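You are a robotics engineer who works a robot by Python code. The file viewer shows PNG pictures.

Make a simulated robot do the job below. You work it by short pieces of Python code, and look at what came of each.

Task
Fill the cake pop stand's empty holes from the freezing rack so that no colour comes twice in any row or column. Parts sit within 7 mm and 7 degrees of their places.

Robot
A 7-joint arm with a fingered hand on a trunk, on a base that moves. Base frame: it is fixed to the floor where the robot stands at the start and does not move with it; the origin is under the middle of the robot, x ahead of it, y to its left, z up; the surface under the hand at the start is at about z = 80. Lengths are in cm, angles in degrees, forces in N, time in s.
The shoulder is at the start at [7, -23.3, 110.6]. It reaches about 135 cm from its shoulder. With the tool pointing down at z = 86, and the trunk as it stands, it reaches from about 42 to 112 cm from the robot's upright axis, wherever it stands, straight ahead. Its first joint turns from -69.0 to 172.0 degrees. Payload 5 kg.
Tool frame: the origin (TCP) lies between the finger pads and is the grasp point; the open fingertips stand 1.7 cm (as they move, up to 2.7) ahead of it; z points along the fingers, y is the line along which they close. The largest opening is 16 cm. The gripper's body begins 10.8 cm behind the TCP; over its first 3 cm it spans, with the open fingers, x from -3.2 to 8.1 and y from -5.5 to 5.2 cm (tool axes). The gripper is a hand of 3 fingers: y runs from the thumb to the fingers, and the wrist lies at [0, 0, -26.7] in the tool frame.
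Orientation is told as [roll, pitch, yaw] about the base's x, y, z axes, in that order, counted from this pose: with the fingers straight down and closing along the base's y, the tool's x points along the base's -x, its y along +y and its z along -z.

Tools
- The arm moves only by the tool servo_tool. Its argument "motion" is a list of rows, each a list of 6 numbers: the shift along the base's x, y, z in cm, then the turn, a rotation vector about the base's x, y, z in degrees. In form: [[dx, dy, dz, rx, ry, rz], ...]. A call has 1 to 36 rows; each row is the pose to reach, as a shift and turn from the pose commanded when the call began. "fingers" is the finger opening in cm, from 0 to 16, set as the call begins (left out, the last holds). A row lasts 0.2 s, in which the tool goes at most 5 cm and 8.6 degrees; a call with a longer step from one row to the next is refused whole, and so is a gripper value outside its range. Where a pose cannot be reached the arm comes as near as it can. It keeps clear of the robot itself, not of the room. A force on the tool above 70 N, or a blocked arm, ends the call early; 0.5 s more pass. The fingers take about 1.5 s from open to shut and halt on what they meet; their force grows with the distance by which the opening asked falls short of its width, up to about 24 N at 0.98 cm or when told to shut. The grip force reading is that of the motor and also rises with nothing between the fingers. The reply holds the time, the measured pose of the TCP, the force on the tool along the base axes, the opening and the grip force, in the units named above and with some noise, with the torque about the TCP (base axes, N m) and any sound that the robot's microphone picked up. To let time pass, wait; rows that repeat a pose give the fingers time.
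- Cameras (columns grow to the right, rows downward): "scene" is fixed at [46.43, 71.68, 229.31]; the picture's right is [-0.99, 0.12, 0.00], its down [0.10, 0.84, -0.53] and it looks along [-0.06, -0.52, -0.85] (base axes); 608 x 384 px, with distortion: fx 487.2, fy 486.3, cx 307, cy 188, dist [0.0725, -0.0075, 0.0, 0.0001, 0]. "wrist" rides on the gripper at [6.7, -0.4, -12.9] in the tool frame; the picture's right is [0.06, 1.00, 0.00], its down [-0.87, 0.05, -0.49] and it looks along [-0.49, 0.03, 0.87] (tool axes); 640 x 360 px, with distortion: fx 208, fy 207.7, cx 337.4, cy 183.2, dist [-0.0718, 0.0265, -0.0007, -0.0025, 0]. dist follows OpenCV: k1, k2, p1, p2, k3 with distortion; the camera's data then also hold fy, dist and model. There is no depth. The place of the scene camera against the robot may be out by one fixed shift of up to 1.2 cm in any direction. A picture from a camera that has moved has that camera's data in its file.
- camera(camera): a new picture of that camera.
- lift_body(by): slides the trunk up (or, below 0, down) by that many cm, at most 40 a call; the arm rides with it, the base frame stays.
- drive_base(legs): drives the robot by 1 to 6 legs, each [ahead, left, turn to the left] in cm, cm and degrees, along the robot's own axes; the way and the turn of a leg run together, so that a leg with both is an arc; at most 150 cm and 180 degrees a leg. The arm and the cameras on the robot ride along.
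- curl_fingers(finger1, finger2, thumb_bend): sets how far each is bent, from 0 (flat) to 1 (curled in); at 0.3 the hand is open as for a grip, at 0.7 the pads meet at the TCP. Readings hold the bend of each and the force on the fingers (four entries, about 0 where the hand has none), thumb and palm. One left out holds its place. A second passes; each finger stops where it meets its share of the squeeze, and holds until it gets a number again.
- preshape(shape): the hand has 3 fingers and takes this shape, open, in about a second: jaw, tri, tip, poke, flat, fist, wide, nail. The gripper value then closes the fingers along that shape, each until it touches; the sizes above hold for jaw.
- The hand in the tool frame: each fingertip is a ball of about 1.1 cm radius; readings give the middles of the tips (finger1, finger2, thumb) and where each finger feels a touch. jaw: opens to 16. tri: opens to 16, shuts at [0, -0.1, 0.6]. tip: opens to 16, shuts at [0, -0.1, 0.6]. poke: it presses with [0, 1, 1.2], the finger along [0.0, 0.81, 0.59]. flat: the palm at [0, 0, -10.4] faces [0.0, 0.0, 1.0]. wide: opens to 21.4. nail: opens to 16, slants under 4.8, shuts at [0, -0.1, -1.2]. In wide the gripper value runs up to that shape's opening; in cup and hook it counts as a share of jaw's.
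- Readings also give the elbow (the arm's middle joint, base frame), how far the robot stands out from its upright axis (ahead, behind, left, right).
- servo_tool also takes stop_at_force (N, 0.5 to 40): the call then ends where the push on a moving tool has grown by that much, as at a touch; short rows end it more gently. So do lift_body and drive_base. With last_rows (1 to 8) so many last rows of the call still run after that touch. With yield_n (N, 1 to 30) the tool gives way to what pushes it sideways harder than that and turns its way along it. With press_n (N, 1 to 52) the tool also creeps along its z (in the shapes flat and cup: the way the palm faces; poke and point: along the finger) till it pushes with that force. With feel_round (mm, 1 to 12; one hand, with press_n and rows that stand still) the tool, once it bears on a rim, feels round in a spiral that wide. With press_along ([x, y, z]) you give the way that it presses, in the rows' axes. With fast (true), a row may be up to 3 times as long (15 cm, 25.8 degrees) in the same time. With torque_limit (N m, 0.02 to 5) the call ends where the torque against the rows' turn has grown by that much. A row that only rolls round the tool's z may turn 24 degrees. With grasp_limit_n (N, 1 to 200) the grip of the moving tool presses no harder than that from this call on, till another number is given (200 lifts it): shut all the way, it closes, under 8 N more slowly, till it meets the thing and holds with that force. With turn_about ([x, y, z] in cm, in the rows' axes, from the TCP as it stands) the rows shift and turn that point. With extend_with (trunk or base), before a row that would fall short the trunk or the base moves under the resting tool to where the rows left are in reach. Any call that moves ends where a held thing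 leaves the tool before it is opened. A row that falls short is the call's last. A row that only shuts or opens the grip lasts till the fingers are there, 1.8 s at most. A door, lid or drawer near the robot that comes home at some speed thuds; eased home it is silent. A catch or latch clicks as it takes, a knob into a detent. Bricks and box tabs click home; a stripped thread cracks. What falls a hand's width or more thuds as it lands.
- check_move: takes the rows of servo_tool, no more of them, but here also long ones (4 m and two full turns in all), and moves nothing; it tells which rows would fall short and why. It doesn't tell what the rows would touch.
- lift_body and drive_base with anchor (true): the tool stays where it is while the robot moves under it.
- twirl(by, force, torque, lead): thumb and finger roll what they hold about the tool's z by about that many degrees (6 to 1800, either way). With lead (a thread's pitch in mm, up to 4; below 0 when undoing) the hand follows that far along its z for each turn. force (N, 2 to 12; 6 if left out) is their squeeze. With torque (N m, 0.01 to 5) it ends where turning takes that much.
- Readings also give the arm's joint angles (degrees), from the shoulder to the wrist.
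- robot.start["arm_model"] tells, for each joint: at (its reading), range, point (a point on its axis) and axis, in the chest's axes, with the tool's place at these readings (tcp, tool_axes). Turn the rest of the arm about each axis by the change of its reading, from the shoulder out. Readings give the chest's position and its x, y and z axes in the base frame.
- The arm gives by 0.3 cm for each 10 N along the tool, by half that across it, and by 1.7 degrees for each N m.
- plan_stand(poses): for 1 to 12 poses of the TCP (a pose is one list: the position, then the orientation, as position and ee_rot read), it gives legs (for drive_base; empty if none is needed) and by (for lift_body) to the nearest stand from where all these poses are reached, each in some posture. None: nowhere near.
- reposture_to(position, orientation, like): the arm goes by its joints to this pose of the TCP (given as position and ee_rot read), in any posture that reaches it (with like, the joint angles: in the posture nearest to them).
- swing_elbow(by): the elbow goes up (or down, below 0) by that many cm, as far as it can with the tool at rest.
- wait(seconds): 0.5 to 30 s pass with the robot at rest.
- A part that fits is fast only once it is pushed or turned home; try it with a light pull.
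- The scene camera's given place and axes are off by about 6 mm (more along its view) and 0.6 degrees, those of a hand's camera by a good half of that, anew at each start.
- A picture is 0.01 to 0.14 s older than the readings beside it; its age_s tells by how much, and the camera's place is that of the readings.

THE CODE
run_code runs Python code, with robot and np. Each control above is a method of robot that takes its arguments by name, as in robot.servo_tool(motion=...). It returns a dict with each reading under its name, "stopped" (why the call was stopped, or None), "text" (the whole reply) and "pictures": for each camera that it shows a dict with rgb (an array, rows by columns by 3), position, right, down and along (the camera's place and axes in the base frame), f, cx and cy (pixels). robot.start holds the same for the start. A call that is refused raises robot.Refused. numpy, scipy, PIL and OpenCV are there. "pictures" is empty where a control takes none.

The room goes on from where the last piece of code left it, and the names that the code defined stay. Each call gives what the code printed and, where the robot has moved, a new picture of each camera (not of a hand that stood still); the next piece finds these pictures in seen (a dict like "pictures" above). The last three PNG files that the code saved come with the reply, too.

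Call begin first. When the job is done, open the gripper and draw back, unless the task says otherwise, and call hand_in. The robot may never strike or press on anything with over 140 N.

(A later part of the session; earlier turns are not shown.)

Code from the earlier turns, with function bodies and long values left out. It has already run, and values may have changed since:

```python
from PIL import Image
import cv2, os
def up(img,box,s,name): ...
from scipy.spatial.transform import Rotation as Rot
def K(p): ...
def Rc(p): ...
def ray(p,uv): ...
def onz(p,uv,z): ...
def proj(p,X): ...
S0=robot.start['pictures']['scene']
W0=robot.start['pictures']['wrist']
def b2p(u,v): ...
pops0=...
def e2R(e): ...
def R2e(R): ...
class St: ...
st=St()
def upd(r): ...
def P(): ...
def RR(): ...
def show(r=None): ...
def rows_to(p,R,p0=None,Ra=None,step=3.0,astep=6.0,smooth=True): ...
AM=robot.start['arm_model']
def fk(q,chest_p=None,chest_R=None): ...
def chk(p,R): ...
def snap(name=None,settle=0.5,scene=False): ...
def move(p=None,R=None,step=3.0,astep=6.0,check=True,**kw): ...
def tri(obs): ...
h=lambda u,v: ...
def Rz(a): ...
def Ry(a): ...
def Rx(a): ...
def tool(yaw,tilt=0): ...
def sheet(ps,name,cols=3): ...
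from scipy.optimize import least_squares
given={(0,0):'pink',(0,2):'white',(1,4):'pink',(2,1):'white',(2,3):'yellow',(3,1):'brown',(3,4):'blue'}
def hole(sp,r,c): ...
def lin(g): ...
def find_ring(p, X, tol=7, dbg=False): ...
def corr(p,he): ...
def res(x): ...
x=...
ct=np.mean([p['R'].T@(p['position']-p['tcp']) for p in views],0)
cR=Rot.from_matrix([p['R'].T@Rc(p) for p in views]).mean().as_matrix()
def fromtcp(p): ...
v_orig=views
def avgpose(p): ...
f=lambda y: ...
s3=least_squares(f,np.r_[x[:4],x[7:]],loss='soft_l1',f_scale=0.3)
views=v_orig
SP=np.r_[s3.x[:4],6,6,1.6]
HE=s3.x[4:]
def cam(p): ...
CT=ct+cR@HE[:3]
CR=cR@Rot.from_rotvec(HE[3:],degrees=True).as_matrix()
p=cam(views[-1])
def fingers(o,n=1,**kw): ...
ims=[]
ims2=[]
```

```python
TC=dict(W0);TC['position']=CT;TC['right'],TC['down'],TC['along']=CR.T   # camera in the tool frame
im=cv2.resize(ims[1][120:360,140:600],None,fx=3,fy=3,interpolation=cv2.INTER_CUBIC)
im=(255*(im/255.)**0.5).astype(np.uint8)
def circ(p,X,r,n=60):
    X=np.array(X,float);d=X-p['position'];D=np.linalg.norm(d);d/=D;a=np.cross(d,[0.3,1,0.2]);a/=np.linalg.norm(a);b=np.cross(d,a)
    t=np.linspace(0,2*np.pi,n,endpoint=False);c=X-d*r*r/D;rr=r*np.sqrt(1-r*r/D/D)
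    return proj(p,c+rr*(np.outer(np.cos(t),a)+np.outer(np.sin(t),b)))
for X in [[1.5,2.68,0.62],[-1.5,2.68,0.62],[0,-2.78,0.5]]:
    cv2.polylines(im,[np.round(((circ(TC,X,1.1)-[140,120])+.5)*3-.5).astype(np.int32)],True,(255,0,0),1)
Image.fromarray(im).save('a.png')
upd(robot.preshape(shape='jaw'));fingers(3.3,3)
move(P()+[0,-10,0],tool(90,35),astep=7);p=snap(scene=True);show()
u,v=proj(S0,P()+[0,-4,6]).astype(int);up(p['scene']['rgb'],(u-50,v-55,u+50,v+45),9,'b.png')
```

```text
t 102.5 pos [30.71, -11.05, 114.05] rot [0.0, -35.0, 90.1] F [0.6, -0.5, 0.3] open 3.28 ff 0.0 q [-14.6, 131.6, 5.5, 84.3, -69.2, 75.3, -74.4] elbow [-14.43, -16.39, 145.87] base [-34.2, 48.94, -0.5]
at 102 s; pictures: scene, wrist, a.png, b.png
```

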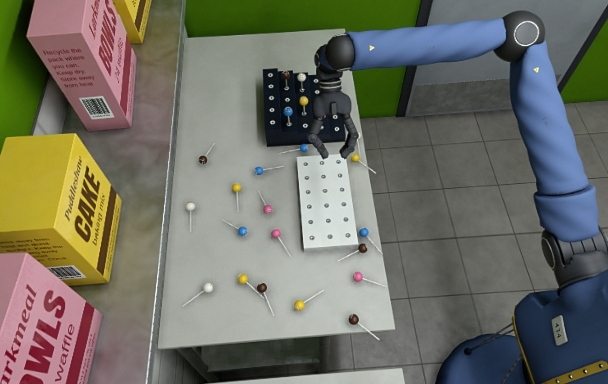

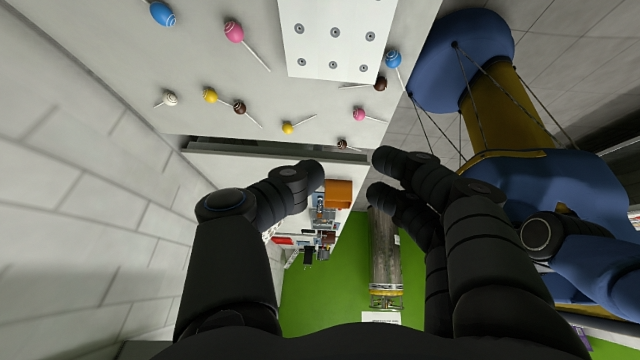

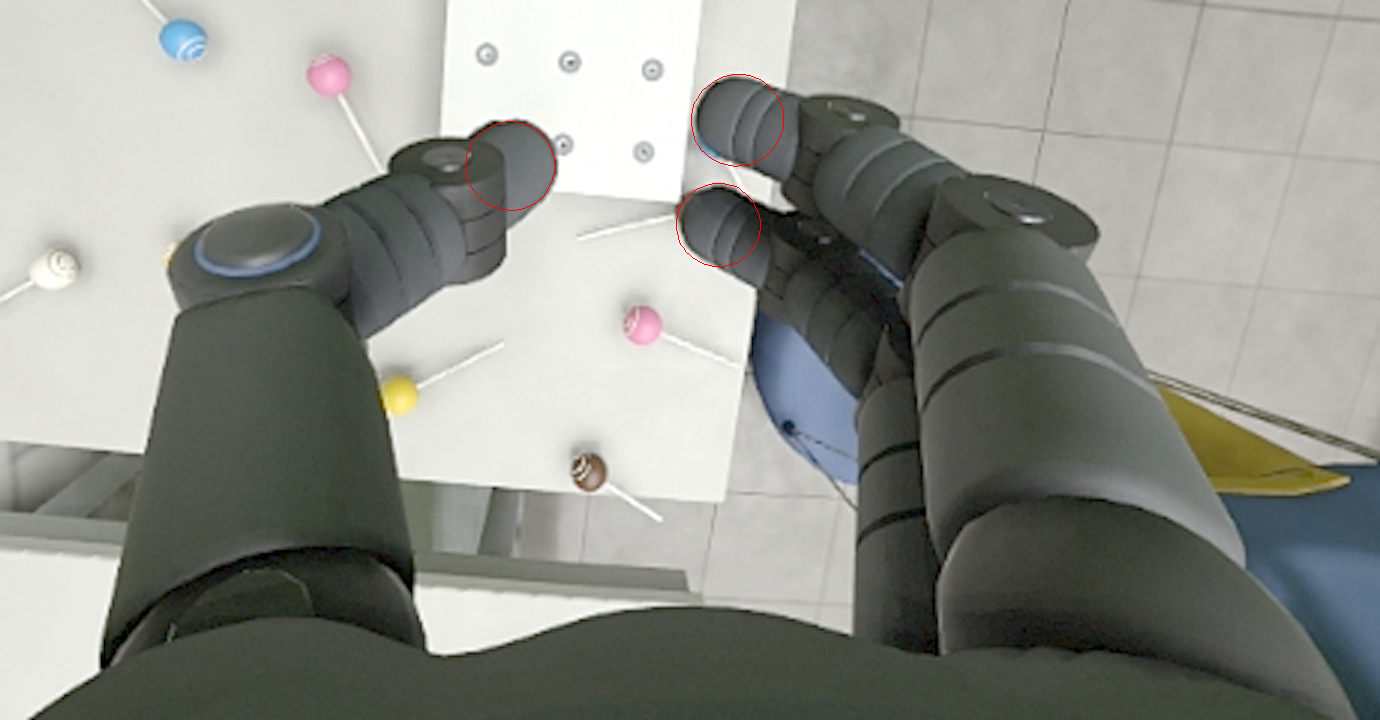

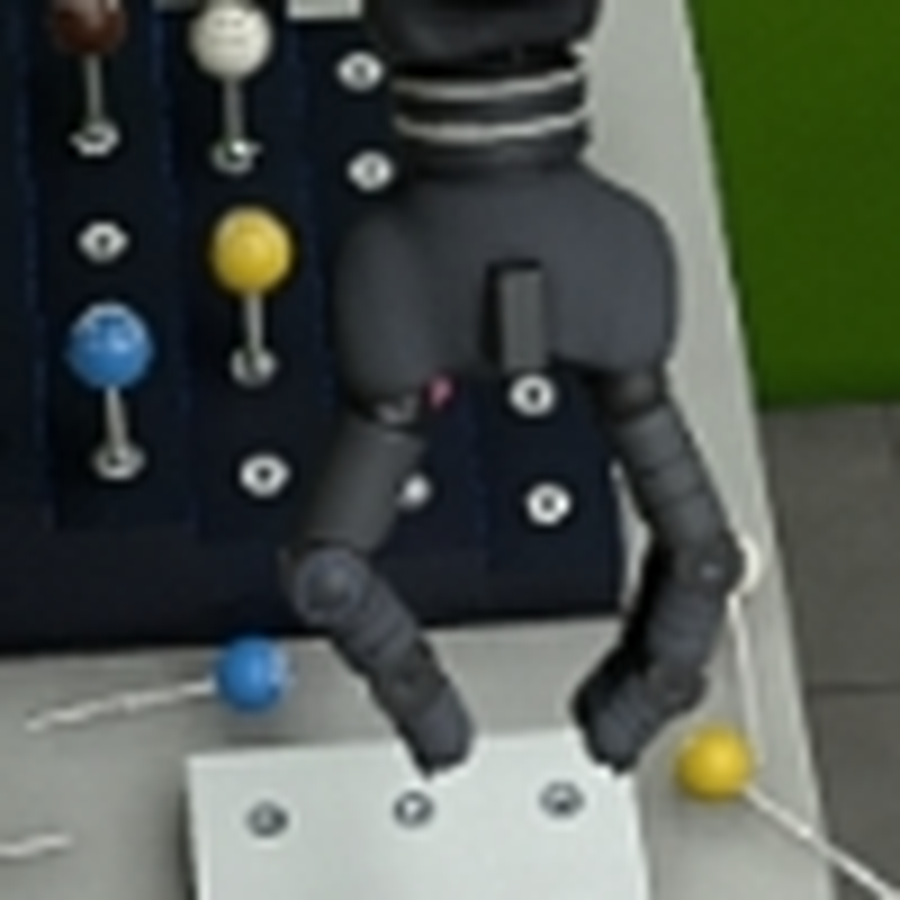

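```python
def onx(p,uv,x):
    d=ray(p,uv)[0];return p['position']+d*(x-p['position'][0])/d[0]
t3=lambda u,v:(140+(u+.5)/3-.5,120+(v+.5)/3-.5)
for nm,uv,xx in [('th mid',(258,240),1.45),('th dist',(447,160),1.15),('f1 dist',(848,113),2.6),('f2 dist',(812,236),-0.4),('f1 mid',(1018,207),2.75)]:
    print(nm,onx(TC,t3(*uv),xx))
# ball fit by edges
def sample(img,U):
    U=np.asarray(U,np.float32);sh=U.shape[:-1]
    o=cv2.remap(img.astype(np.float32),U[...,0].reshape(-1,sh[-1]),U[...,1].reshape(-1,sh[-1]),cv2.INTER_CUBIC,borderMode=cv2.BORDER_REPLICATE)
    return o.reshape(sh+o.shape[2:])
def ball_edges(p,X,r,rng=3.0,n=72):
    c=proj(p,X);E=circ(p,X,r,n);N=E-c;N/=np.linalg.norm(N,axis=1)[:,None]
    s=np.arange(-rng,rng+.01,0.25)
    U=E[:,None,:]+N[:,None,:]*s[None,:,None]
    I=sample(p['rgb'],U)
    G=np.linalg.norm(np.gradient(I,axis=1),axis=2)
    k=G[:,1:-1].argmax(1)+1;i=np.arange(n)
    a,b,cc=G[i,k-1],G[i,k],G[i,k+1];den=a-2*b+cc;off=np.where(den<-1e-6,0.5*(a-cc)/np.minimum(den,-1e-6),0).clip(-1,1)
    pts=E+N*(s[k]+off*0.25)[:,None]
    ok=(b>2.0)&(pts[:,0]>1)&(pts[:,0]<p['rgb'].shape[1]-2)&(pts[:,1]>1)&(pts[:,1]<p['rgb'].shape[0]-2)
    return pts[ok]
def fit_ball(ps,X,r=1.65,fit_r=False,rngs=(4,2.5,1.5)):
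    y=np.r_[X,r]
    for rng in rngs:
        D=[(p['position'],ray(p,e)) for p in ps for e in [ball_edges(p,y[:3],y[3],rng)] if len(e)>5]
        def f(z):
            rr=z[3] if fit_r else r
            return np.concatenate([(np.arccos(np.clip(d@(z[:3]-o)/np.linalg.norm(z[:3]-o),-1,1))-np.arcsin(rr/np.linalg.norm(z[:3]-o)))*208 for o,d in D])
        s=least_squares(f,y if fit_r else y[:3],loss='cauchy',f_scale=0.4);y[:len(s.x)]=s.x
    return y,np.median(abs(s.fun)),np.mean(abs(s.fun)<0.6)
cv_=[cam(p) for p in views[:17]]
for (r,c),col in given.items():
    X=hole(SP,r,c)+[0,0,6.9]
    ps=[p for p in cv_ if (X-p['position'])@p['along']>5 and 25<proj(p,X)[0]<615 and 20<proj(p,X)[1]<300]
    y,e,fr=fit_ball(ps,X,fit_r=True);print(r,c,col,len(ps),y[:3]-hole(SP,r,c),y[3],round(e,2),round(fr,2))
```

```text
th mid [ 1.45 -6.09 -5.24]
th dist [ 1.15 -3.85 -1.58]
f1 dist [ 2.6   4.49 -1.3 ]
f2 dist [-0.4   4.37 -1.44]
f1 mid [ 2.75  5.8  -5.23]
0 0 pink 12 [-0.01  0.02  6.95] 1.5665953985642127 0.3 0.76
0 2 white 14 [0.01 0.01 6.96] 1.583995701566393 0.24 0.8
1 4 pink 16 [-0.    0.    6.97] 1.5793592478376033 0.31 0.74
2 1 white 16 [0.01 0.   6.94] 1.5955687796051166 0.24 0.85
2 3 yellow 16 [-0.01  0.01  7.03] 1.5969700325881349 0.22 0.89
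3 1 brown 16 [-0.03  0.03  6.93] 1.5324817423799875 0.5 0.58
3 4 blue 16 [ 0.01 -0.    6.94] 1.5682313283400493 0.3 0.75
at 102 s; pictures: none, as the robot has not moved
```

```python
def hand_spheres(op=2.75,zb=0.5):
    # spheres (x,y,z,r) in the tool frame, relative to the held ball's centre
    e=(op-3.3)/2;S=[]
    def chain(pts):
        for a,b in zip(pts[:-1],pts[1:]):
            for t in np.linspace(0,1,6): S.append(np.array(a)*(1-t)+np.array(b)*t)
    chain([[0,-2.78-e,0.5,1.1],[0,-3.85-e*.85,-1.6,1.2],[0,-6.1-e*.4,-5.2,1.5],[0,-3.6,-10.7,1.5]])
    for sx in(1.5,-1.5): chain([[sx,2.68+e,0.6,1.1],[sx,4.4+e*.85,-1.4,1.2],[sx,5.8+e*.4,-5.2,1.35],[sx,3.6,-10.7,1.35]])
    for y in(-2.6,0,2.6):
        for z in(-13,-15): S.append([0,y,z,3.3])
    for x in(-4.5,4,6.3): 
        for y in(-1,1): S.append([x,y,-12.7,2.0])
    for z,r in[(-20,3.5),(-26.7,4.2),(-31,5)]: S.append([0,0,z,r])
    S=np.array(S,float);S[:,:3]-=[0,-0.25,zb];return S
def Rins(yaw,a):
    # a>0: stick on the camera side; tool leans by |a| from vertical, fingers pointing toward yaw
    return tool(yaw,a) if a>=0 else tool(yaw+180,a)
HB={(r,c):hole(SP,r,c) for r in range(5) for c in range(5)}
cells=list(HB)
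def clear_tab(rc,R,dz,op=3.6):
    S=hand_spheres(op);B=HB[rc]+[0,0,6.96+dz];C=S[:,:3]@R.T+B;out=[]
    for k in cells:
        if k==rc: out.append(9);continue
        b=HB[k]+[0,0,6.96];d=np.linalg.norm(C-b,axis=1)-S[:,3]-1.6
        z=C[:,2].clip(HB[k][2],b[2]);d2=np.sqrt((C[:,0]-b[0])**2+(C[:,1]-b[1])**2+(C[:,2]-z)**2)-S[:,3]-0.2
        out.append(min(d.min(),d2.min()))
    return np.array(out)
def order_for(opts,dz):
    T={rc:np.array([clear_tab(rc,Rins(y,a),dz) for y,a in opts]) for rc in cells if rc not in given}
    occ=np.ones(25,bool);seq=[];left=set(T)
    while left:
        best=max(((T[rc][:,occ].min(1).max(),rc) for rc in left));cl,rc=best
        seq.append((rc,round(float(cl),2),opts[T[rc][:,occ].min(1).argmax()]));left.remove(rc);occ[cells.index(rc)]=False
    return seq[::-1]
print(tool(0,60).T@[0,0,-1],Rins(0,-60).T@[0,0,-1],Rins(0,-60)[:,2])
for nm,opts in [('top',[(y,0) for y in range(-180,180,10)]),('top+lean',[(y,a) for y in range(-180,180,15) for a in(0,20,35)]),('+62',[(y,62) for y in range(-90,91,10)]),('-62',[(y,-62) for y in range(-90,91,10)]),('+62 narrow',[(y,62) for y in range(-30,31,10)])]:
    for dz in(0,0.7,1.2):
        s=order_for(opts,dz);print(nm,dz,sorted(x[1] for x in s))
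```

```text
[0.87 0.   0.5 ] [-0.87  0.    0.5 ] [ 0.87 -0.   -0.5 ]
top 0 [1.04, 1.11, 1.3, 1.3, 1.36, 1.39, 1.39, 1.8, 1.8, 1.8, 1.87, 1.87, 1.87, 1.87, 1.87, 2.61, 2.88, 3.53]
top 0.7 [1.32, 1.37, 1.47, 1.52, 1.54, 1.75, 1.75, 1.99, 2.1, 2.1, 2.1, 2.1, 2.1, 2.1, 2.1, 2.64, 2.98, 3.6]
top 1.2 [1.48, 1.65, 1.68, 1.73, 1.81, 1.81, 1.81, 2.19, 2.3, 2.3, 2.3, 2.3, 2.3, 2.3, 2.3, 2.72, 2.98, 3.79]
top+lean 0 [1.13, 1.36, 1.38, 1.38, 1.38, 1.4, 1.42, 1.86, 1.86, 1.86, 1.86, 1.86, 1.86, 1.86, 1.86, 2.87, 3.03, 3.52]
top+lean 0.7 [1.32, 1.57, 1.57, 1.6, 1.71, 1.71, 1.73, 1.98, 1.98, 1.98, 1.98, 1.98, 1.98, 1.98, 1.98, 2.86, 2.98, 3.74]
top+lean 1.2 [1.48, 1.74, 1.74, 1.76, 1.8, 1.81, 1.81, 2.08, 2.08, 2.08, 2.19, 2.19, 2.19, 2.19, 2.19, 2.89, 3.04, 4.09]
+62 0 [0.32, 0.6, 0.81, 0.81, 0.84, 0.84, 0.84, 0.84, 1.02, 1.11, 1.13, 1.13, 1.13, 1.32, 1.32, 1.5, 3.0, 3.61]
+62 0.7 [0.74, 0.92, 0.92, 1.0, 1.25, 1.25, 1.32, 1.32, 1.32, 1.32, 1.44, 1.44, 1.44, 1.44, 1.44, 1.6, 3.21, 3.79]
+62 1.2 [1.07, 1.12, 1.12, 1.34, 1.4, 1.4, 1.4, 1.58, 1.6, 1.6, 1.61, 1.68, 1.68, 1.68, 1.68, 1.87, 3.36, 3.88]
-62 0 [0.55, 0.91, 1.12, 1.12, 1.12, 1.12, 1.12, 1.12, 1.12, 1.12, 1.28, 1.3, 1.3, 1.4, 1.41, 1.61, 2.55, 3.54]
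-62 0.7 [0.89, 0.95, 1.31, 1.36, 1.36, 1.36, 1.36, 1.36, 1.36, 1.36, 1.36, 1.36, 1.36, 1.55, 1.55, 1.99, 2.77, 3.58]
-62 1.2 [1.19, 1.45, 1.48, 1.48, 1.48, 1.48, 1.64, 1.7, 1.7, 1.7, 1.7, 1.7, 1.7, 1.7, 1.73, 1.73, 2.42, 2.97]
+62 narrow 0 [-0.08, -0.08, -0.08, 0.32, 0.32, 0.45, 0.55, 0.55, 0.55, 0.68, 0.68, 0.68, 1.13, 1.13, 1.13, 1.13, 1.13, 1.13]
+62 narrow 0.7 [-0.02, -0.02, -0.02, 0.74, 0.74, 0.8, 0.8, 1.0, 1.0, 1.0, 1.12, 1.12, 1.2, 1.2, 1.2, 1.2, 1.2, 1.21]
+62 narrow 1.2 [0.3, 0.3, 0.3, 1.07, 1.07, 1.1, 1.1, 1.29, 1.29, 1.29, 1.32, 1.32, 1.32, 1.32, 1.32, 1.32, 1.32, 1.68]
at 102 s; pictures: none, as the robot has not moved
```

```python
AX=np.array(AM['axis'],float);AX/=np.linalg.norm(AX,axis=1)[:,None];PT=np.array(AM['point']);QA=np.array(AM['at']);QR=np.array(AM['range'])
def rod(a,t):
    Kx=np.array([[0,-a[2],a[1]],[a[2],0,-a[0]],[-a[1],a[0],0]]);return np.eye(3)+np.sin(t)*Kx+(1-np.cos(t))*Kx@Kx
def fkc(q):
    R=np.eye(3);t=np.zeros(3);pts=[];axs=[]
    for i in range(7):
        pts.append(R@PT[i]+t);axs.append(R@AX[i]);Ri=rod(AX[i],np.radians(q[i]-QA[i]));t=R@(PT[i]-Ri@PT[i])+t;R=R@Ri
    return R@np.array(AM['tcp'])+t,R@np.array(AM['tool_axes']).T,np.array(pts),np.array(axs)
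def ikc(p,R,q0,iters=60,center=0.15):
    q=np.array(q0,float);mid=QR.mean(1);half=(QR[:,1]-QR[:,0])/2
    for it in range(iters):
        a,b,pts,axs=fkc(q);e=np.r_[(p-a)/30,Rot.from_matrix(R@b.T).as_rotvec()]
        J=np.vstack([np.cross(axs,a-pts).T/30,axs.T]);Ji=J.T@np.linalg.inv(J@J.T+1e-4*np.eye(6))
        g=-((q-mid)/half)**5
        dq=Ji@e+(np.eye(7)-Ji@J)@g*center*(it<iters-5)
        dq*=min(1,0.3/max(1e-9,abs(dq).max()));q=np.clip(q+np.degrees(dq),QR[:,0],QR[:,1])
    a,b,pts,axs=fkc(q)
    return q,np.linalg.norm(p-a)+np.degrees(Rot.from_matrix(R@b.T).magnitude()),pts
def margin(q): return np.minimum(q-QR[:,0],QR[:,1]-q)
q0=np.array([-14,135,16,105,-68,44,-100.])
for zs in(110,125,140):
  for rel in[(65,-50),(80,-50),(80,-25),(95,-40),(65,-70)]:
    out=[]
    for nm,z,R in[('pick',82,tool(90,0)),('high',105,tool(90,0)),('ins0',91,Rins(0,-65)),('ins-30',91,Rins(-30,-65))]:
        q,e,pts=ikc(np.array([rel[0],rel[1],z-zs]),R,q0);out.append(f"{nm} e{e:.1f} m{margin(q).min():.0f} q{q.round().astype(int).tolist()} el{pts[3][2]+zs:.0f}")
    print(zs,rel,' | '.join(out))
```

```text
110 (65, -50) pick e0.0 m18 q[-34, 129, 17, 113, -56, 20, -43] el138 | high e0.0 m10 q[-17, 137, 16, 107, -66, 40, -50] el149 | ins0 e0.0 m4 q[25, 109, -46, 140, -3, -36, -165] el125 | ins-30 e0.0 m0 q[-36, 139, 13, 144, -70, -61, -57] el143
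110 (80, -50) pick e0.0 m9 q[-48, 138, 26, 92, -55, 29, -48] el136 | high e0.0 m2 q[-34, 145, 23, 85, -67, 45, -57] el147 | ins0 e0.0 m19 q[-24, 122, -6, 125, 6, -34, -151] el136 | ins-30 e0.0 m14 q[-44, 133, 26, 126, -59, -55, -82] el136
110 (80, -25) pick e1.7 m0 q[-56, 147, 44, 100, -60, 24, -27] el135 | high e6.2 m0 q[-42, 147, 47, 93, -73, 40, -36] el145 | ins0 e0.0 m11 q[-49, 136, 35, 133, -32, -57, -114] el135 | ins-30 e35.5 m0 q[-57, 147, 44, 127, -84, -40, -31] el134
110 (95, -40) pick e9.3 m0 q[-63, 147, 39, 69, -62, 35, -52] el130 | high e22.2 m0 q[-51, 147, 34, 61, -76, 49, -64] el138 | ins0 e0.0 m13 q[-46, 134, 20, 112, -5, -36, -136] el136 | ins-30 e0.0 m2 q[-57, 145, 41, 107, -63, -47, -81] el134
110 (65, -70) pick e0.0 m22 q[-29, 125, 2, 97, -55, 27, -64] el137 | high e0.0 m10 q[-16, 137, -1, 91, -65, 44, -72] el149 | ins0 e0.0 m8 q[8, 124, -53, 122, 24, -12, -164] el139 | ins-30 e0.0 m13 q[13, 114, -37, 131, -15, -50, -138] el132
125 (65, -50) pick e0.0 m17 q[-49, 129, 17, 111, -46, 10, -42] el146 | high e0.0 m16 q[-27, 131, 17, 113, -60, 27, -44] el157 | ins0 e13.6 m0 q[-27, 108, -25, 134, 36, -38, -172] el138 | ins-30 e107.6 m0 q[-66, 147, 6, 138, -84, -55, 65] el141
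125 (80, -50) pick e0.0 m6 q[-60, 139, 24, 91, -45, 22, -45] el144 | high e0.0 m8 q[-43, 139, 26, 91, -60, 34, -50] el155 | ins0 e0.0 m13 q[-49, 129, -6, 119, 33, -41, -159] el146 | ins-30 e0.0 m6 q[-60, 134, 25, 121, -49, -66, -84] el142
125 (80, -25) pick e5.2 m0 q[-66, 147, 42, 98, -52, 15, -26] el143 | high e2.1 m0 q[-51, 147, 46, 99, -64, 29, -29] el154 | ins0 e0.0 m4 q[-62, 143, 21, 128, 8, -66, -139] el144 | ins-30 e58.4 m0 q[-66, 147, 35, 123, -84, -48, -9] el142
125 (95, -40) pick e17.6 m0 q[-66, 147, 33, 70, -48, 32, -44] el142 | high e11.5 m0 q[-59, 147, 39, 67, -67, 39, -55] el148 | ins0 e0.0 m6 q[-60, 139, 15, 107, 12, -43, -140] el144 | ins-30 e7.7 m0 q[-66, 147, 36, 103, -56, -55, -78] el142
125 (65, -70) pick e0.0 m22 q[-44, 122, 6, 95, -46, 19, -62] el144 | high e0.0 m18 q[-23, 129, 1, 96, -59, 32, -66] el156 | ins0 e0.0 m2 q[-22, 118, -44, 116, 44, -18, -170] el146 | ins-30 e0.0 m19 q[-30, 120, -28, 125, 26, -57, -149] el147
140 (65, -50) pick e0.0 m0 q[-66, 134, 16, 104, -32, 5, -41] el153 | high e0.0 m19 q[-41, 128, 17, 113, -52, 15, -42] el165 | ins0 e30.1 m0 q[15, 84, -68, 123, 34, -33, -172] el132 | ins-30 e16.1 m0 q[-66, 138, 9, 127, -13, -87, -99] el154
140 (80, -50) pick e14.3 m0 q[-66, 145, 17, 85, -28, 19, -38] el156 | high e0.0 m9 q[-54, 138, 25, 92, -51, 25, -46] el163 | ins0 e15.6 m0 q[-66, 136, -3, 109, 51, -45, -162] el153 | ins-30 e21.5 m0 q[-66, 141, 21, 113, -34, -73, -86] el155
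140 (80, -25) pick e28.1 m0 q[-66, 147, 33, 94, -38, 11, -24] el157 | high e2.1 m0 q[-61, 147, 44, 99, -56, 19, -27] el161 | ins0 e34.4 m0 q[-66, 147, 10, 120, 53, -70, -165] el156 | ins-30 e97.9 m0 q[-66, 147, 25, 117, -84, -56, 22] el157
140 (95, -40) pick e39.3 m0 q[-66, 147, 25, 68, -33, 29, -36] el157 | high e9.7 m0 q[-66, 147, 37, 69, -57, 33, -49] el157 | ins0 e22.6 m0 q[-66, 147, 8, 99, 27, -48, -138] el156 | ins-30 e37.6 m0 q[-66, 147, 31, 98, -49, -61, -74] el157
140 (65, -70) pick e0.0 m3 q[-63, 126, 7, 90, -29, 16, -57] el152 | high e0.0 m24 q[-35, 123, 4, 97, -52, 22, -63] el163 | ins0 e12.4 m0 q[-20, 95, -38, 107, 34, -14, -172] el142 | ins-30 e12.7 m0 q[23, 86, -74, 115, 34, -52, -172] el134
at 102 s; pictures: none, as the robot has not moved
```

```python
def base(): return np.array(st.r['robot x, y, heading'],float)
def drive_to(x,y,hd,**kw):
    b=base();d=Rz(-b[2])[:2,:2]@(np.array([x,y])-b[:2]);t=hd-b[2]
    legs=[]
    if np.linalg.norm(d)>0.5: legs.append([float(d[0]),float(d[1]),0])
    if abs(t)>1.5: legs.append([0,0,float(t)])
    if legs: r=upd(robot.drive_base(legs=legs,**kw))
    upd(robot.wait(seconds=0.5))
def rel2w(x,y): b=base();return b[:2]+Rz(b[2])[:2,:2]@np.array([x,y])
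fingers(16,2)
move([30,-11,106],tool(90,0),astep=7);show()
drive_to(-45,-5,40);show()
```

```text
t 105.5 pos [30.0, -11.06, 105.97] rot [-0.2, -0.1, 90.1] F [0.2, -0.1, -0.5] open 15.98 ff 0.1 q [-13.7, 136.4, 8.3, 101.9, -67.9, 41.0, -60.4] elbow [-14.27, -13.13, 149.57] base [-34.2, 48.94, -0.5]
t 112.1 pos [42.99, -8.77, 106.04] rot [-0.3, -0.3, 130.6] F [-0.9, 0.0, 0.6] open 15.98 ff 0.1 q [-13.7, 136.4, 8.4, 101.9, -67.8, 41.1, -60.4] elbow [10.57, -39.32, 149.89] base [-44.76, -5.61, 40.6]
at 112 s; pictures: scene, wrist
```

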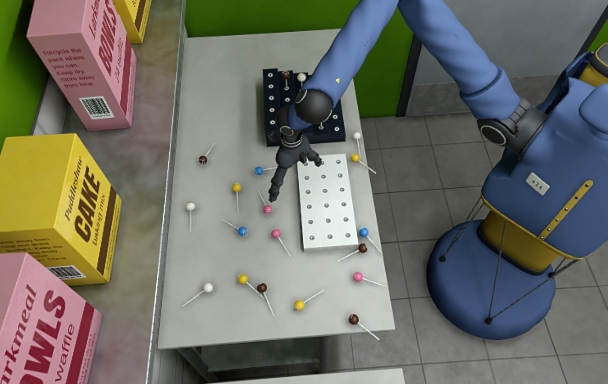

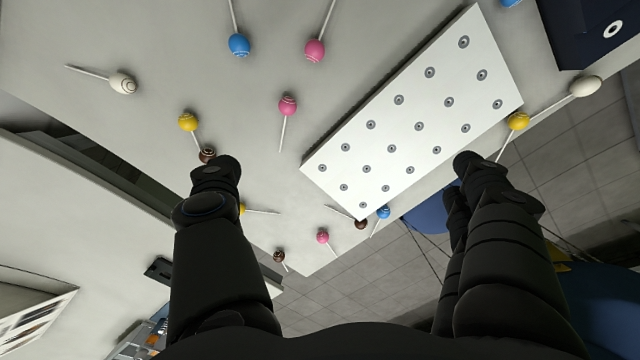

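```python
n0=len(views)
def trymove(*a,**k):
    try: move(*a,**k);return True
    except RuntimeError as e: print('FAIL',a[0],str(e)[:300]);return False
for pp,y,t in [([48,-12,98],130,-10),([48,-24,100],90,-10),([34,-24,101],90,0),([26,-22,99],0,0),([28,-5,97],0,0),([30,5,97],90,0),([42,4,97],90,0)]:
    if trymove(pp,tool(y,t),astep=7): snap();show()
drive_to(-35,15,40)
for pp,y,t in [([55,12,97],90,0),([40,18,97],130,0),([32,20,97],130,0)]:
    if trymove(pp,tool(y,t),astep=7): snap();show()
sheet(views[n0:],'a.png')
```

```text
t 114.3 pos [48.15, -12.2, 97.93] rot [0.0, 10.3, 130.1] F [0.3, 0.0, -0.1] open 15.98 ff 0.0 q [-20.2, 136.8, 5.4, 102.4, -64.5, 28.5, -58.7] elbow [13.83, -36.27, 148.1] base [-44.77, -5.62, 40.5]
t 116.5 pos [48.1, -24.02, 100.04] rot [0.1, 9.9, 90.0] F [0.5, -0.3, -0.2] open 15.98 ff 0.1 q [-14.5, 134.1, -2.9, 97.2, -72.4, 33.9, -33.7] elbow [12.0, -40.63, 147.1] base [-44.77, -5.62, 40.5]
t 119.1 pos [33.69, -24.32, 101.0] rot [0.2, -0.2, 90.1] F [-0.4, 0.6, 0.1] open 15.98 ff 0.1 q [10.1, 129.8, -12.7, 117.8, -69.6, 33.8, -23.8] elbow [2.0, -53.7, 145.86] base [-44.77, -5.62, 40.5]
t 123.3 pos [26.21, -21.64, 98.96] rot [-0.2, 0.2, -0.2] F [-0.3, 0.7, -0.4] open 15.98 ff 0.0 q [14.0, 129.8, -12.1, 128.8, -67.7, 32.1, 76.4] elbow [0.39, -55.2, 145.99] base [-44.77, -5.62, 40.5]
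t 125.5 pos [27.99, -4.85, 96.82] rot [-0.2, 0.3, -0.1] F [-0.4, -0.9, -0.6] open 15.98 ff 0.0 q [-11.1, 133.6, 10.9, 125.3, -59.7, 31.4, 93.2] elbow [10.07, -42.05, 148.48] base [-44.77, -5.62, 40.6]
t 129.0 pos [29.98, 4.83, 97.16] rot [0.3, -0.3, 90.2] F [0.7, 0.8, 0.1] open 15.98 ff 0.0 q [-24.1, 135.8, 25.5, 118.3, -62.1, 32.0, 6.9] elbow [15.27, -34.62, 147.05] base [-44.77, -5.62, 40.5]
t 130.9 pos [41.77, 3.66, 97.11] rot [0.1, -0.2, 90.1] F [0.5, -0.4, 0.0] open 15.98 ff 0.1 q [-30.0, 136.2, 23.8, 103.0, -64.8, 33.8, -7.0] elbow [17.95, -32.05, 144.67] base [-44.77, -5.62, 40.5]
t 135.6 pos [55.05, 11.87, 97.15] rot [0.0, -0.2, 90.5] F [0.6, -0.6, -0.1] open 15.98 ff 0.0 q [-20.6, 129.3, 12.8, 102.3, -68.5, 32.4, -19.2] elbow [25.7, -20.32, 143.24] base [-34.76, 14.91, 40.8]
t 137.7 pos [39.96, 18.04, 97.07] rot [0.1, -0.1, 129.5] F [0.3, 0.1, -0.2] open 15.98 ff 0.1 q [-16.1, 131.1, 17.7, 121.6, -64.7, 30.7, -37.6] elbow [23.19, -20.47, 145.93] base [-34.76, 14.91, 40.8]
t 139.2 pos [32.07, 19.88, 96.65] rot [-0.3, 0.3, 129.9] F [0.2, -0.3, -0.3] open 15.98 ff 0.1 q [-15.0, 131.8, 21.9, 130.9, -62.9, 29.9, -27.1] elbow [22.53, -20.48, 146.84] base [-34.76, 14.91, 40.8]
at 139 s; pictures: scene, wrist, a.png
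```

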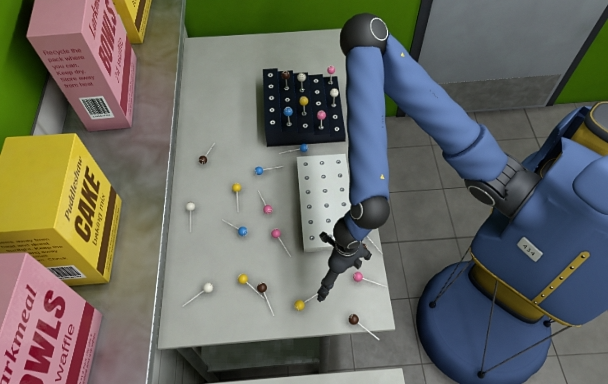

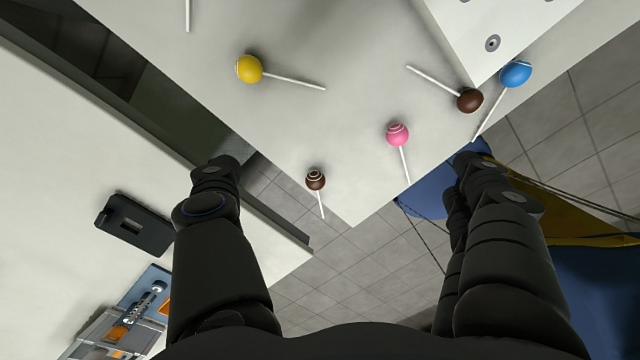

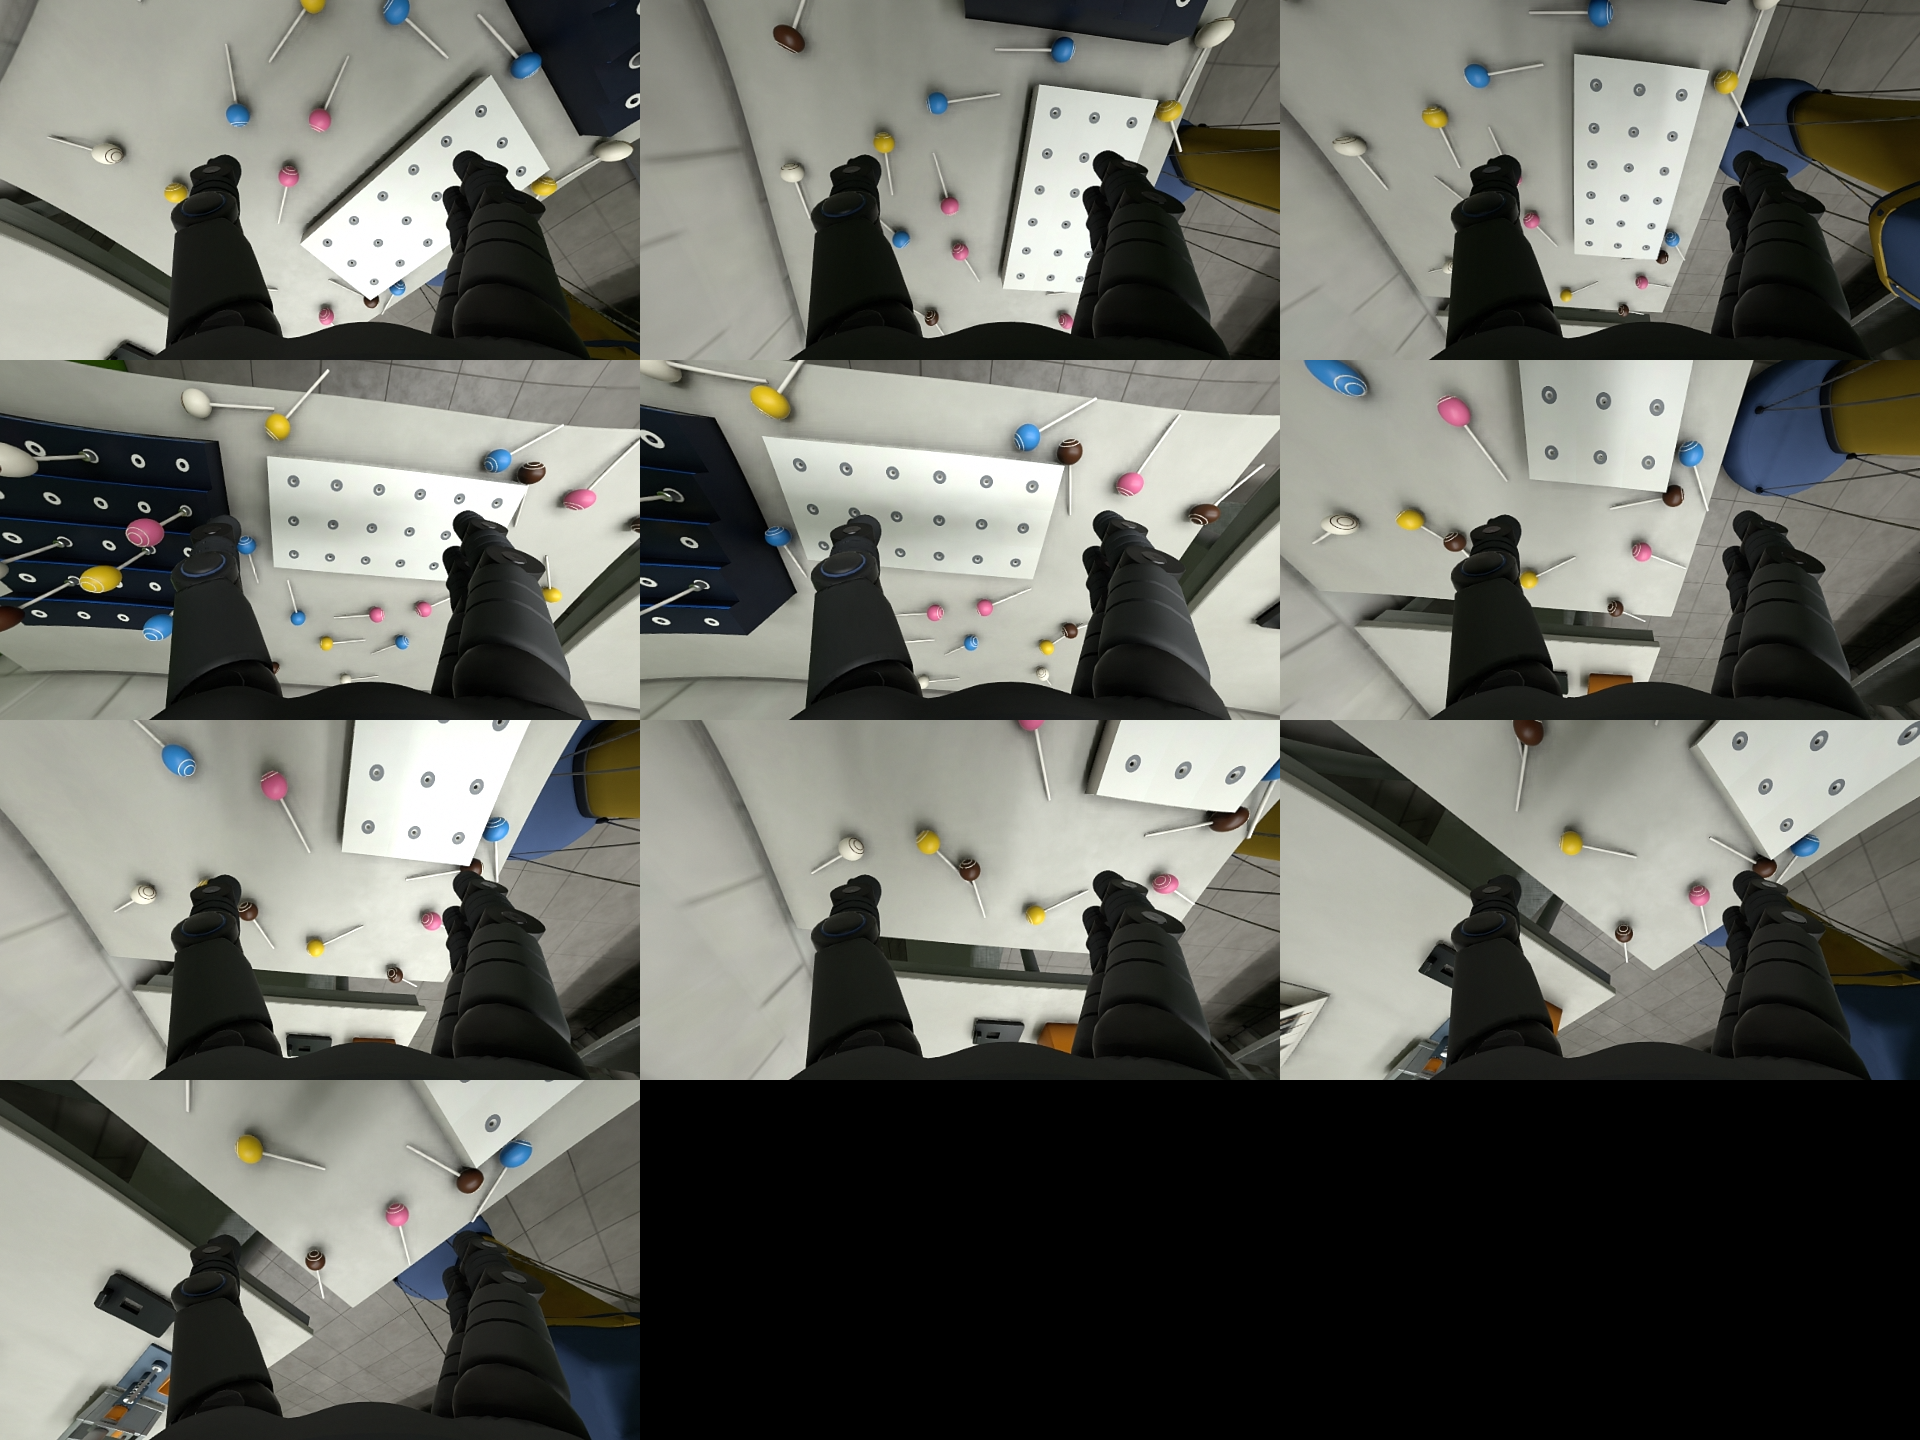

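```python
cv_=[cam(p) for p in views]
A=[cv_[n0+1],cv_[n0+2],cv_[n0+3]]
a,e=tri([(A[0],(415,112)),(A[1],(316,85)),(A[2],(293,194))]);print(a,e)   # far x, low y
b,e=tri([(A[0],(492,122)),(A[1],(402,95)),(A[2],(293,121))]);print(b,e)
c,e=tri([(A[0],(381,276)),(A[1],(309,243)),(cv_[n0+5],(271,92))]);print(c,e)
def rhole(rp,i,j):
    x,y,z,yaw,px,py=rp;return np.array([x,y,z])+Rz(yaw)@np.array([(i-1)*px,(j-2.5)*py,0])
yaw=np.degrees(np.arctan2(*(c-a)[[1,0]]))-90
rp0=np.r_[(b+c)/2,yaw,np.linalg.norm(a-b)/2,np.linalg.norm(c-a)/5];print(rp0)
Ws=[find_ring(p,rhole(rp0,i,j),dbg=True) for p,i,j in[(A[1],1,0),(A[0],2,0),(cv_[n0+5],1,4),(cv_[n0+5],1,5),(cv_[n0+6],1,4),(A[2],0,0)]]
sheet([cv2.resize(w.clip(0,255).astype(np.uint8),None,fx=4,fy=4,interpolation=cv2.INTER_CUBIC) for w in Ws],'a.png')
```

```text
[ 37.72 -29.15  83.32] [0.29, 0.5, 0.22]
[ 25.73 -28.61  83.38] [0.25, 0.61, 0.62]
[38.9   0.74 83.45] [0.37, 0.47, 0.54]
[ 32.31 -13.94  83.41  -2.26   6.     5.98]
Traceback (most recent call last):
  File "code23", line 12, in <module>
    sheet([cv2.resize(w.clip(0,255).astype(np.uint8),None,fx=4,fy=4,interpolation=cv2.INTER_CUBIC) for w in Ws],'a.png')
                      ^^^^^^
AttributeError: 'NoneType' object has no attribute 'clip'
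at 139 s; pictures: none, as the robot has not moved
```

```python
def rect(p,X,N=45,s=0.05,gray=True):
    a=np.arange(-N,N+1)*s;XX,YY=np.meshgrid(a,a)
    U=proj(p,np.c_[XX.ravel()+X[0],YY.ravel()+X[1],np.full(XX.size,X[2])]).reshape(2*N+1,2*N+1,2)
    return sample(cv2.cvtColor(p['rgb'],cv2.COLOR_RGB2GRAY) if gray else p['rgb'],U)
Ws=[rect(p,rhole(rp0,i,j)) for p,i,j in[(A[1],1,0),(A[0],2,0),(cv_[n0+5],1,4),(cv_[n0+5],1,5),(cv_[n0+6],1,4),(A[2],0,0)]]
sheet([cv2.resize(w.clip(0,255).astype(np.uint8),None,fx=4,fy=4,interpolation=cv2.INTER_CUBIC) for w in Ws],'a.png')
```

```text
at 139 s; pictures: a.png
```

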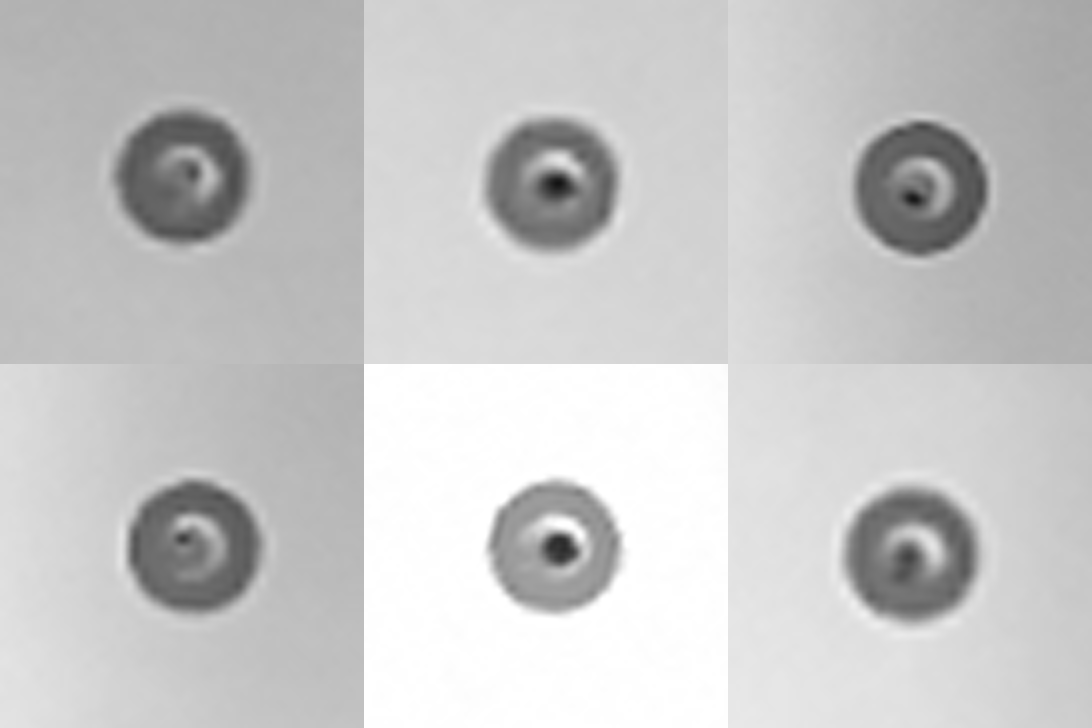

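```python
_b=np.arange(-25,26)*0.05;_rr=np.hypot(*np.meshgrid(_b,_b))
TST=cv2.GaussianBlur(((_rr<0.84)&(_rr>0.36)).astype(np.float32),(0,0),1.5)
TRK=cv2.GaussianBlur((_rr>0.83).astype(np.float32),(0,0),1.5);MRK=(_rr>0.5).astype(np.float32)
def find_ring(p,X,kind='stand',N=45):
    if (X-p['position'])@p['along']<3: return None
    uv=proj(p,X);H,Wd=p['rgb'].shape[:2]
    if not(8<uv[0]<Wd-8 and 8<uv[1]<H-8): return None
    W=rect(p,X,N)
    M=cv2.matchTemplate(W,TST,cv2.TM_CCOEFF_NORMED) if kind=='stand' else np.nan_to_num(cv2.matchTemplate(W,TRK,cv2.TM_CCOEFF_NORMED,mask=MRK),nan=0,posinf=0,neginf=0)
    iy,ix=np.unravel_index(M.argmax(),M.shape)
    if not(0<ix<M.shape[1]-1 and 0<iy<M.shape[0]-1): return None
    dx=0.5*(M[iy,ix-1]-M[iy,ix+1])/(M[iy,ix-1]-2*M[iy,ix]+M[iy,ix+1]);dy=0.5*(M[iy-1,ix]-M[iy+1,ix])/(M[iy-1,ix]-2*M[iy,ix]+M[iy+1,ix])
    Y=X+np.array([(ix+dx-(N-25))*0.05,(iy+dy-(N-25))*0.05,0])
    return proj(p,Y),float(M.max()),Y
ob=[]
for k,p in enumerate(cv_):
    for i in range(3):
        for j in range(6):
            X=rhole(rp0,i,j)
            if np.linalg.norm(X-p['position'])>48: continue
            f=find_ring(p,X,'rack')
            if f and f[1]>0.93: ob.append((k,i,j,f[0],f[2]))
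f=lambda y:np.concatenate([proj(cv_[k],rhole(np.r_[y,6,6],i,j))-uv for k,i,j,uv,_ in ob])
s=least_squares(f,rp0[:4],loss='soft_l1',f_scale=0.3);RP=np.r_[s.x,6,6];print(len(ob),RP,np.sqrt(np.mean(s.fun**2)))
for k in sorted(set(o[0] for o in ob)):
    e=np.array([o[4]-rhole(RP,o[1],o[2]) for o in ob if o[0]==k]);print(k,len(e),e.mean(0)[:2],e.std(0)[:2])
# scene camera
a8=lambda u,v:(240+(u+.5)/8-.5,50+(v+.5)/8-.5)
pts=[(hole(SP,4,0),a8(243,200)),(hole(SP,4,1),a8(247,291)),(hole(SP,4,2),a8(252,384)),(hole(SP,4,3),a8(255,480)),(hole(SP,4,4),a8(261,579)),(hole(SP,2,4),a8(522,606)),(hole(SP,0,4),a8(775,633)),(hole(SP,0,3),a8(761,535)),(hole(SP,1,0),a8(607,246)),(hole(SP,1,1),a8(617,335)),(hole(SP,1,2),a8(627,427)),
(rhole(RP,2,0),b2p(729,170)),(rhole(RP,0,0),b2p(891,159)),(rhole(RP,2,5),b2p(761,539)),(rhole(RP,0,5),b2p(940,527)),(rhole(RP,1,5),b2p(850,533)),(rhole(RP,1,3),b2p(833,377)),(rhole(RP,1,1),b2p(817,233))]
f=lambda y:np.r_[(proj(corr(S0,y),[q[0] for q in pts])-np.array([q[1] for q in pts])).ravel()/0.2,y[:3]/1.0,y[3:]/0.6]
s=least_squares(f,np.zeros(6));SE=s.x;print(SE,np.std(s.fun[:-6])*0.2)
SC=corr(S0,SE)
pops=[]
for i,(c,b,t) in enumerate(pops0):
    B=onz(SC,b2p(*b),81.6);T=onz(SC,b2p(*t),80.2)
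    ps=[p for p in cv_ if (B-p['position'])@p['along']>5 and np.linalg.norm(B-p['position'])<50 and 25<proj(p,B)[0]<615 and 15<proj(p,B)[1]<310 and (proj(p,B)[1]<135 or 285<proj(p,B)[0]<425 or proj(p,B)[0]<155)]
    y,e,fr=fit_ball(ps,B,1.6) if len(ps)>1 else (np.r_[B,1.6],0,0)
    pops.append(dict(col=c,B=y[:3],psi=np.degrees(np.arctan2(*(T-B)[[1,0]]))))
    print(i,c,len(ps),y[:3],y[:3]-B,round(e,2),round(fr,2),round(pops[-1]['psi']))
```

```text
129 [ 32.39 -13.86  83.27  -2.41   6.     6.  ] 0.308837900836734
1 1 [-0.14 -0.15] [0. 0.]
2 1 [-0.15 -0.25] [0. 0.]
6 1 [-0.   -0.05] [0. 0.]
12 2 [ 0.03 -0.11] [0.01 0.01]
13 2 [-0.  -0.1] [0.   0.01]
16 5 [-0.06 -0.06] [0.02 0.01]
17 5 [-0.05 -0.15] [0.04 0.02]
18 10 [ 0.05 -0.01] [0.03 0.04]
19 6 [-0.09 -0.03] [0.02 0.02]
20 14 [0.13 0.03] [0.03 0.08]
21 13 [ 0.04 -0.04] [0.03 0.03]
22 18 [-0.02 -0.14] [0.02 0.03]
23 15 [-0.04 -0.02] [0.03 0.05]
24 15 [-0.05  0.02] [0.04 0.08]
25 6 [ 0.03 -0.06] [0.06 0.04]
26 6 [-0.  -0.1] [0.02 0.02]
27 3 [0.17 0.02] [0.03 0.01]
28 5 [0.05 0.09] [0.03 0.03]
29 1 [0.04 0.08] [0. 0.]
[-0.33 -0.14 -0.75 -0.05 -0.72  0.35] 0.07192304309581579
0 brown 1 [ 75.34 -36.83  81.6 ] [0. 0. 0.] 0 0 -117
1 blue 12 [ 37.51 -37.65  81.58] [-0.08  0.05 -0.02] 0.35 0.68 3
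2 blue 5 [ 55.02 -29.44  81.57] [ 0.03  0.07 -0.03] 0.23 0.81 -169
3 yellow 1 [ 63.43 -23.23  81.6 ] [0. 0. 0.] 0 0 90
4 pink 5 [ 52.94 -12.73  81.66] [0.04 0.05 0.06] 0.26 0.76 -71
5 white 1 [ 79.71 -17.34  81.6 ] [0. 0. 0.] 0 0 89
6 blue 3 [61.98 -5.32 81.5 ] [-0.11 -0.05 -0.1 ] 0.32 0.8 -42
7 pink 8 [50.83 -3.11 81.66] [-0.05  0.02  0.06] 0.34 0.73 116
8 white 3 [73.9  13.44 81.39] [ 0.12  0.06 -0.21] 0.37 0.74 29
9 yellow 2 [62.76 11.88 81.24] [ 0.06  0.07 -0.36] 0.29 0.75 133
10 brown 1 [56.84 15.57 81.6 ] [0. 0. 0.] 0 0 108
11 yellow 4 [45.6  22.57 81.5 ] [-0.05 -0.04 -0.1 ] 0.28 0.73 -152
12 brown 4 [29.65 28.8  81.66] [-0.    0.04  0.06] 0.29 0.76 136
13 pink 5 [26.08 15.46 81.66] [ 0.1  -0.01  0.06] 0.2 0.86 155
14 brown 7 [22.7   5.83 81.63] [0.09 0.06 0.03] 0.27 0.76 19
15 blue 10 [21.39  0.09 81.64] [ 0.12 -0.04  0.04] 0.29 0.8 122
16 yellow 9 [ 19.18 -30.7   81.6 ] [ 0.28  0.16 -0.  ] 0.25 0.82 134
17 white 9 [ 16.89 -40.85  81.64] [-0.02 -0.03  0.04] 0.24 0.78 89
at 139 s; pictures: none, as the robot has not moved
```

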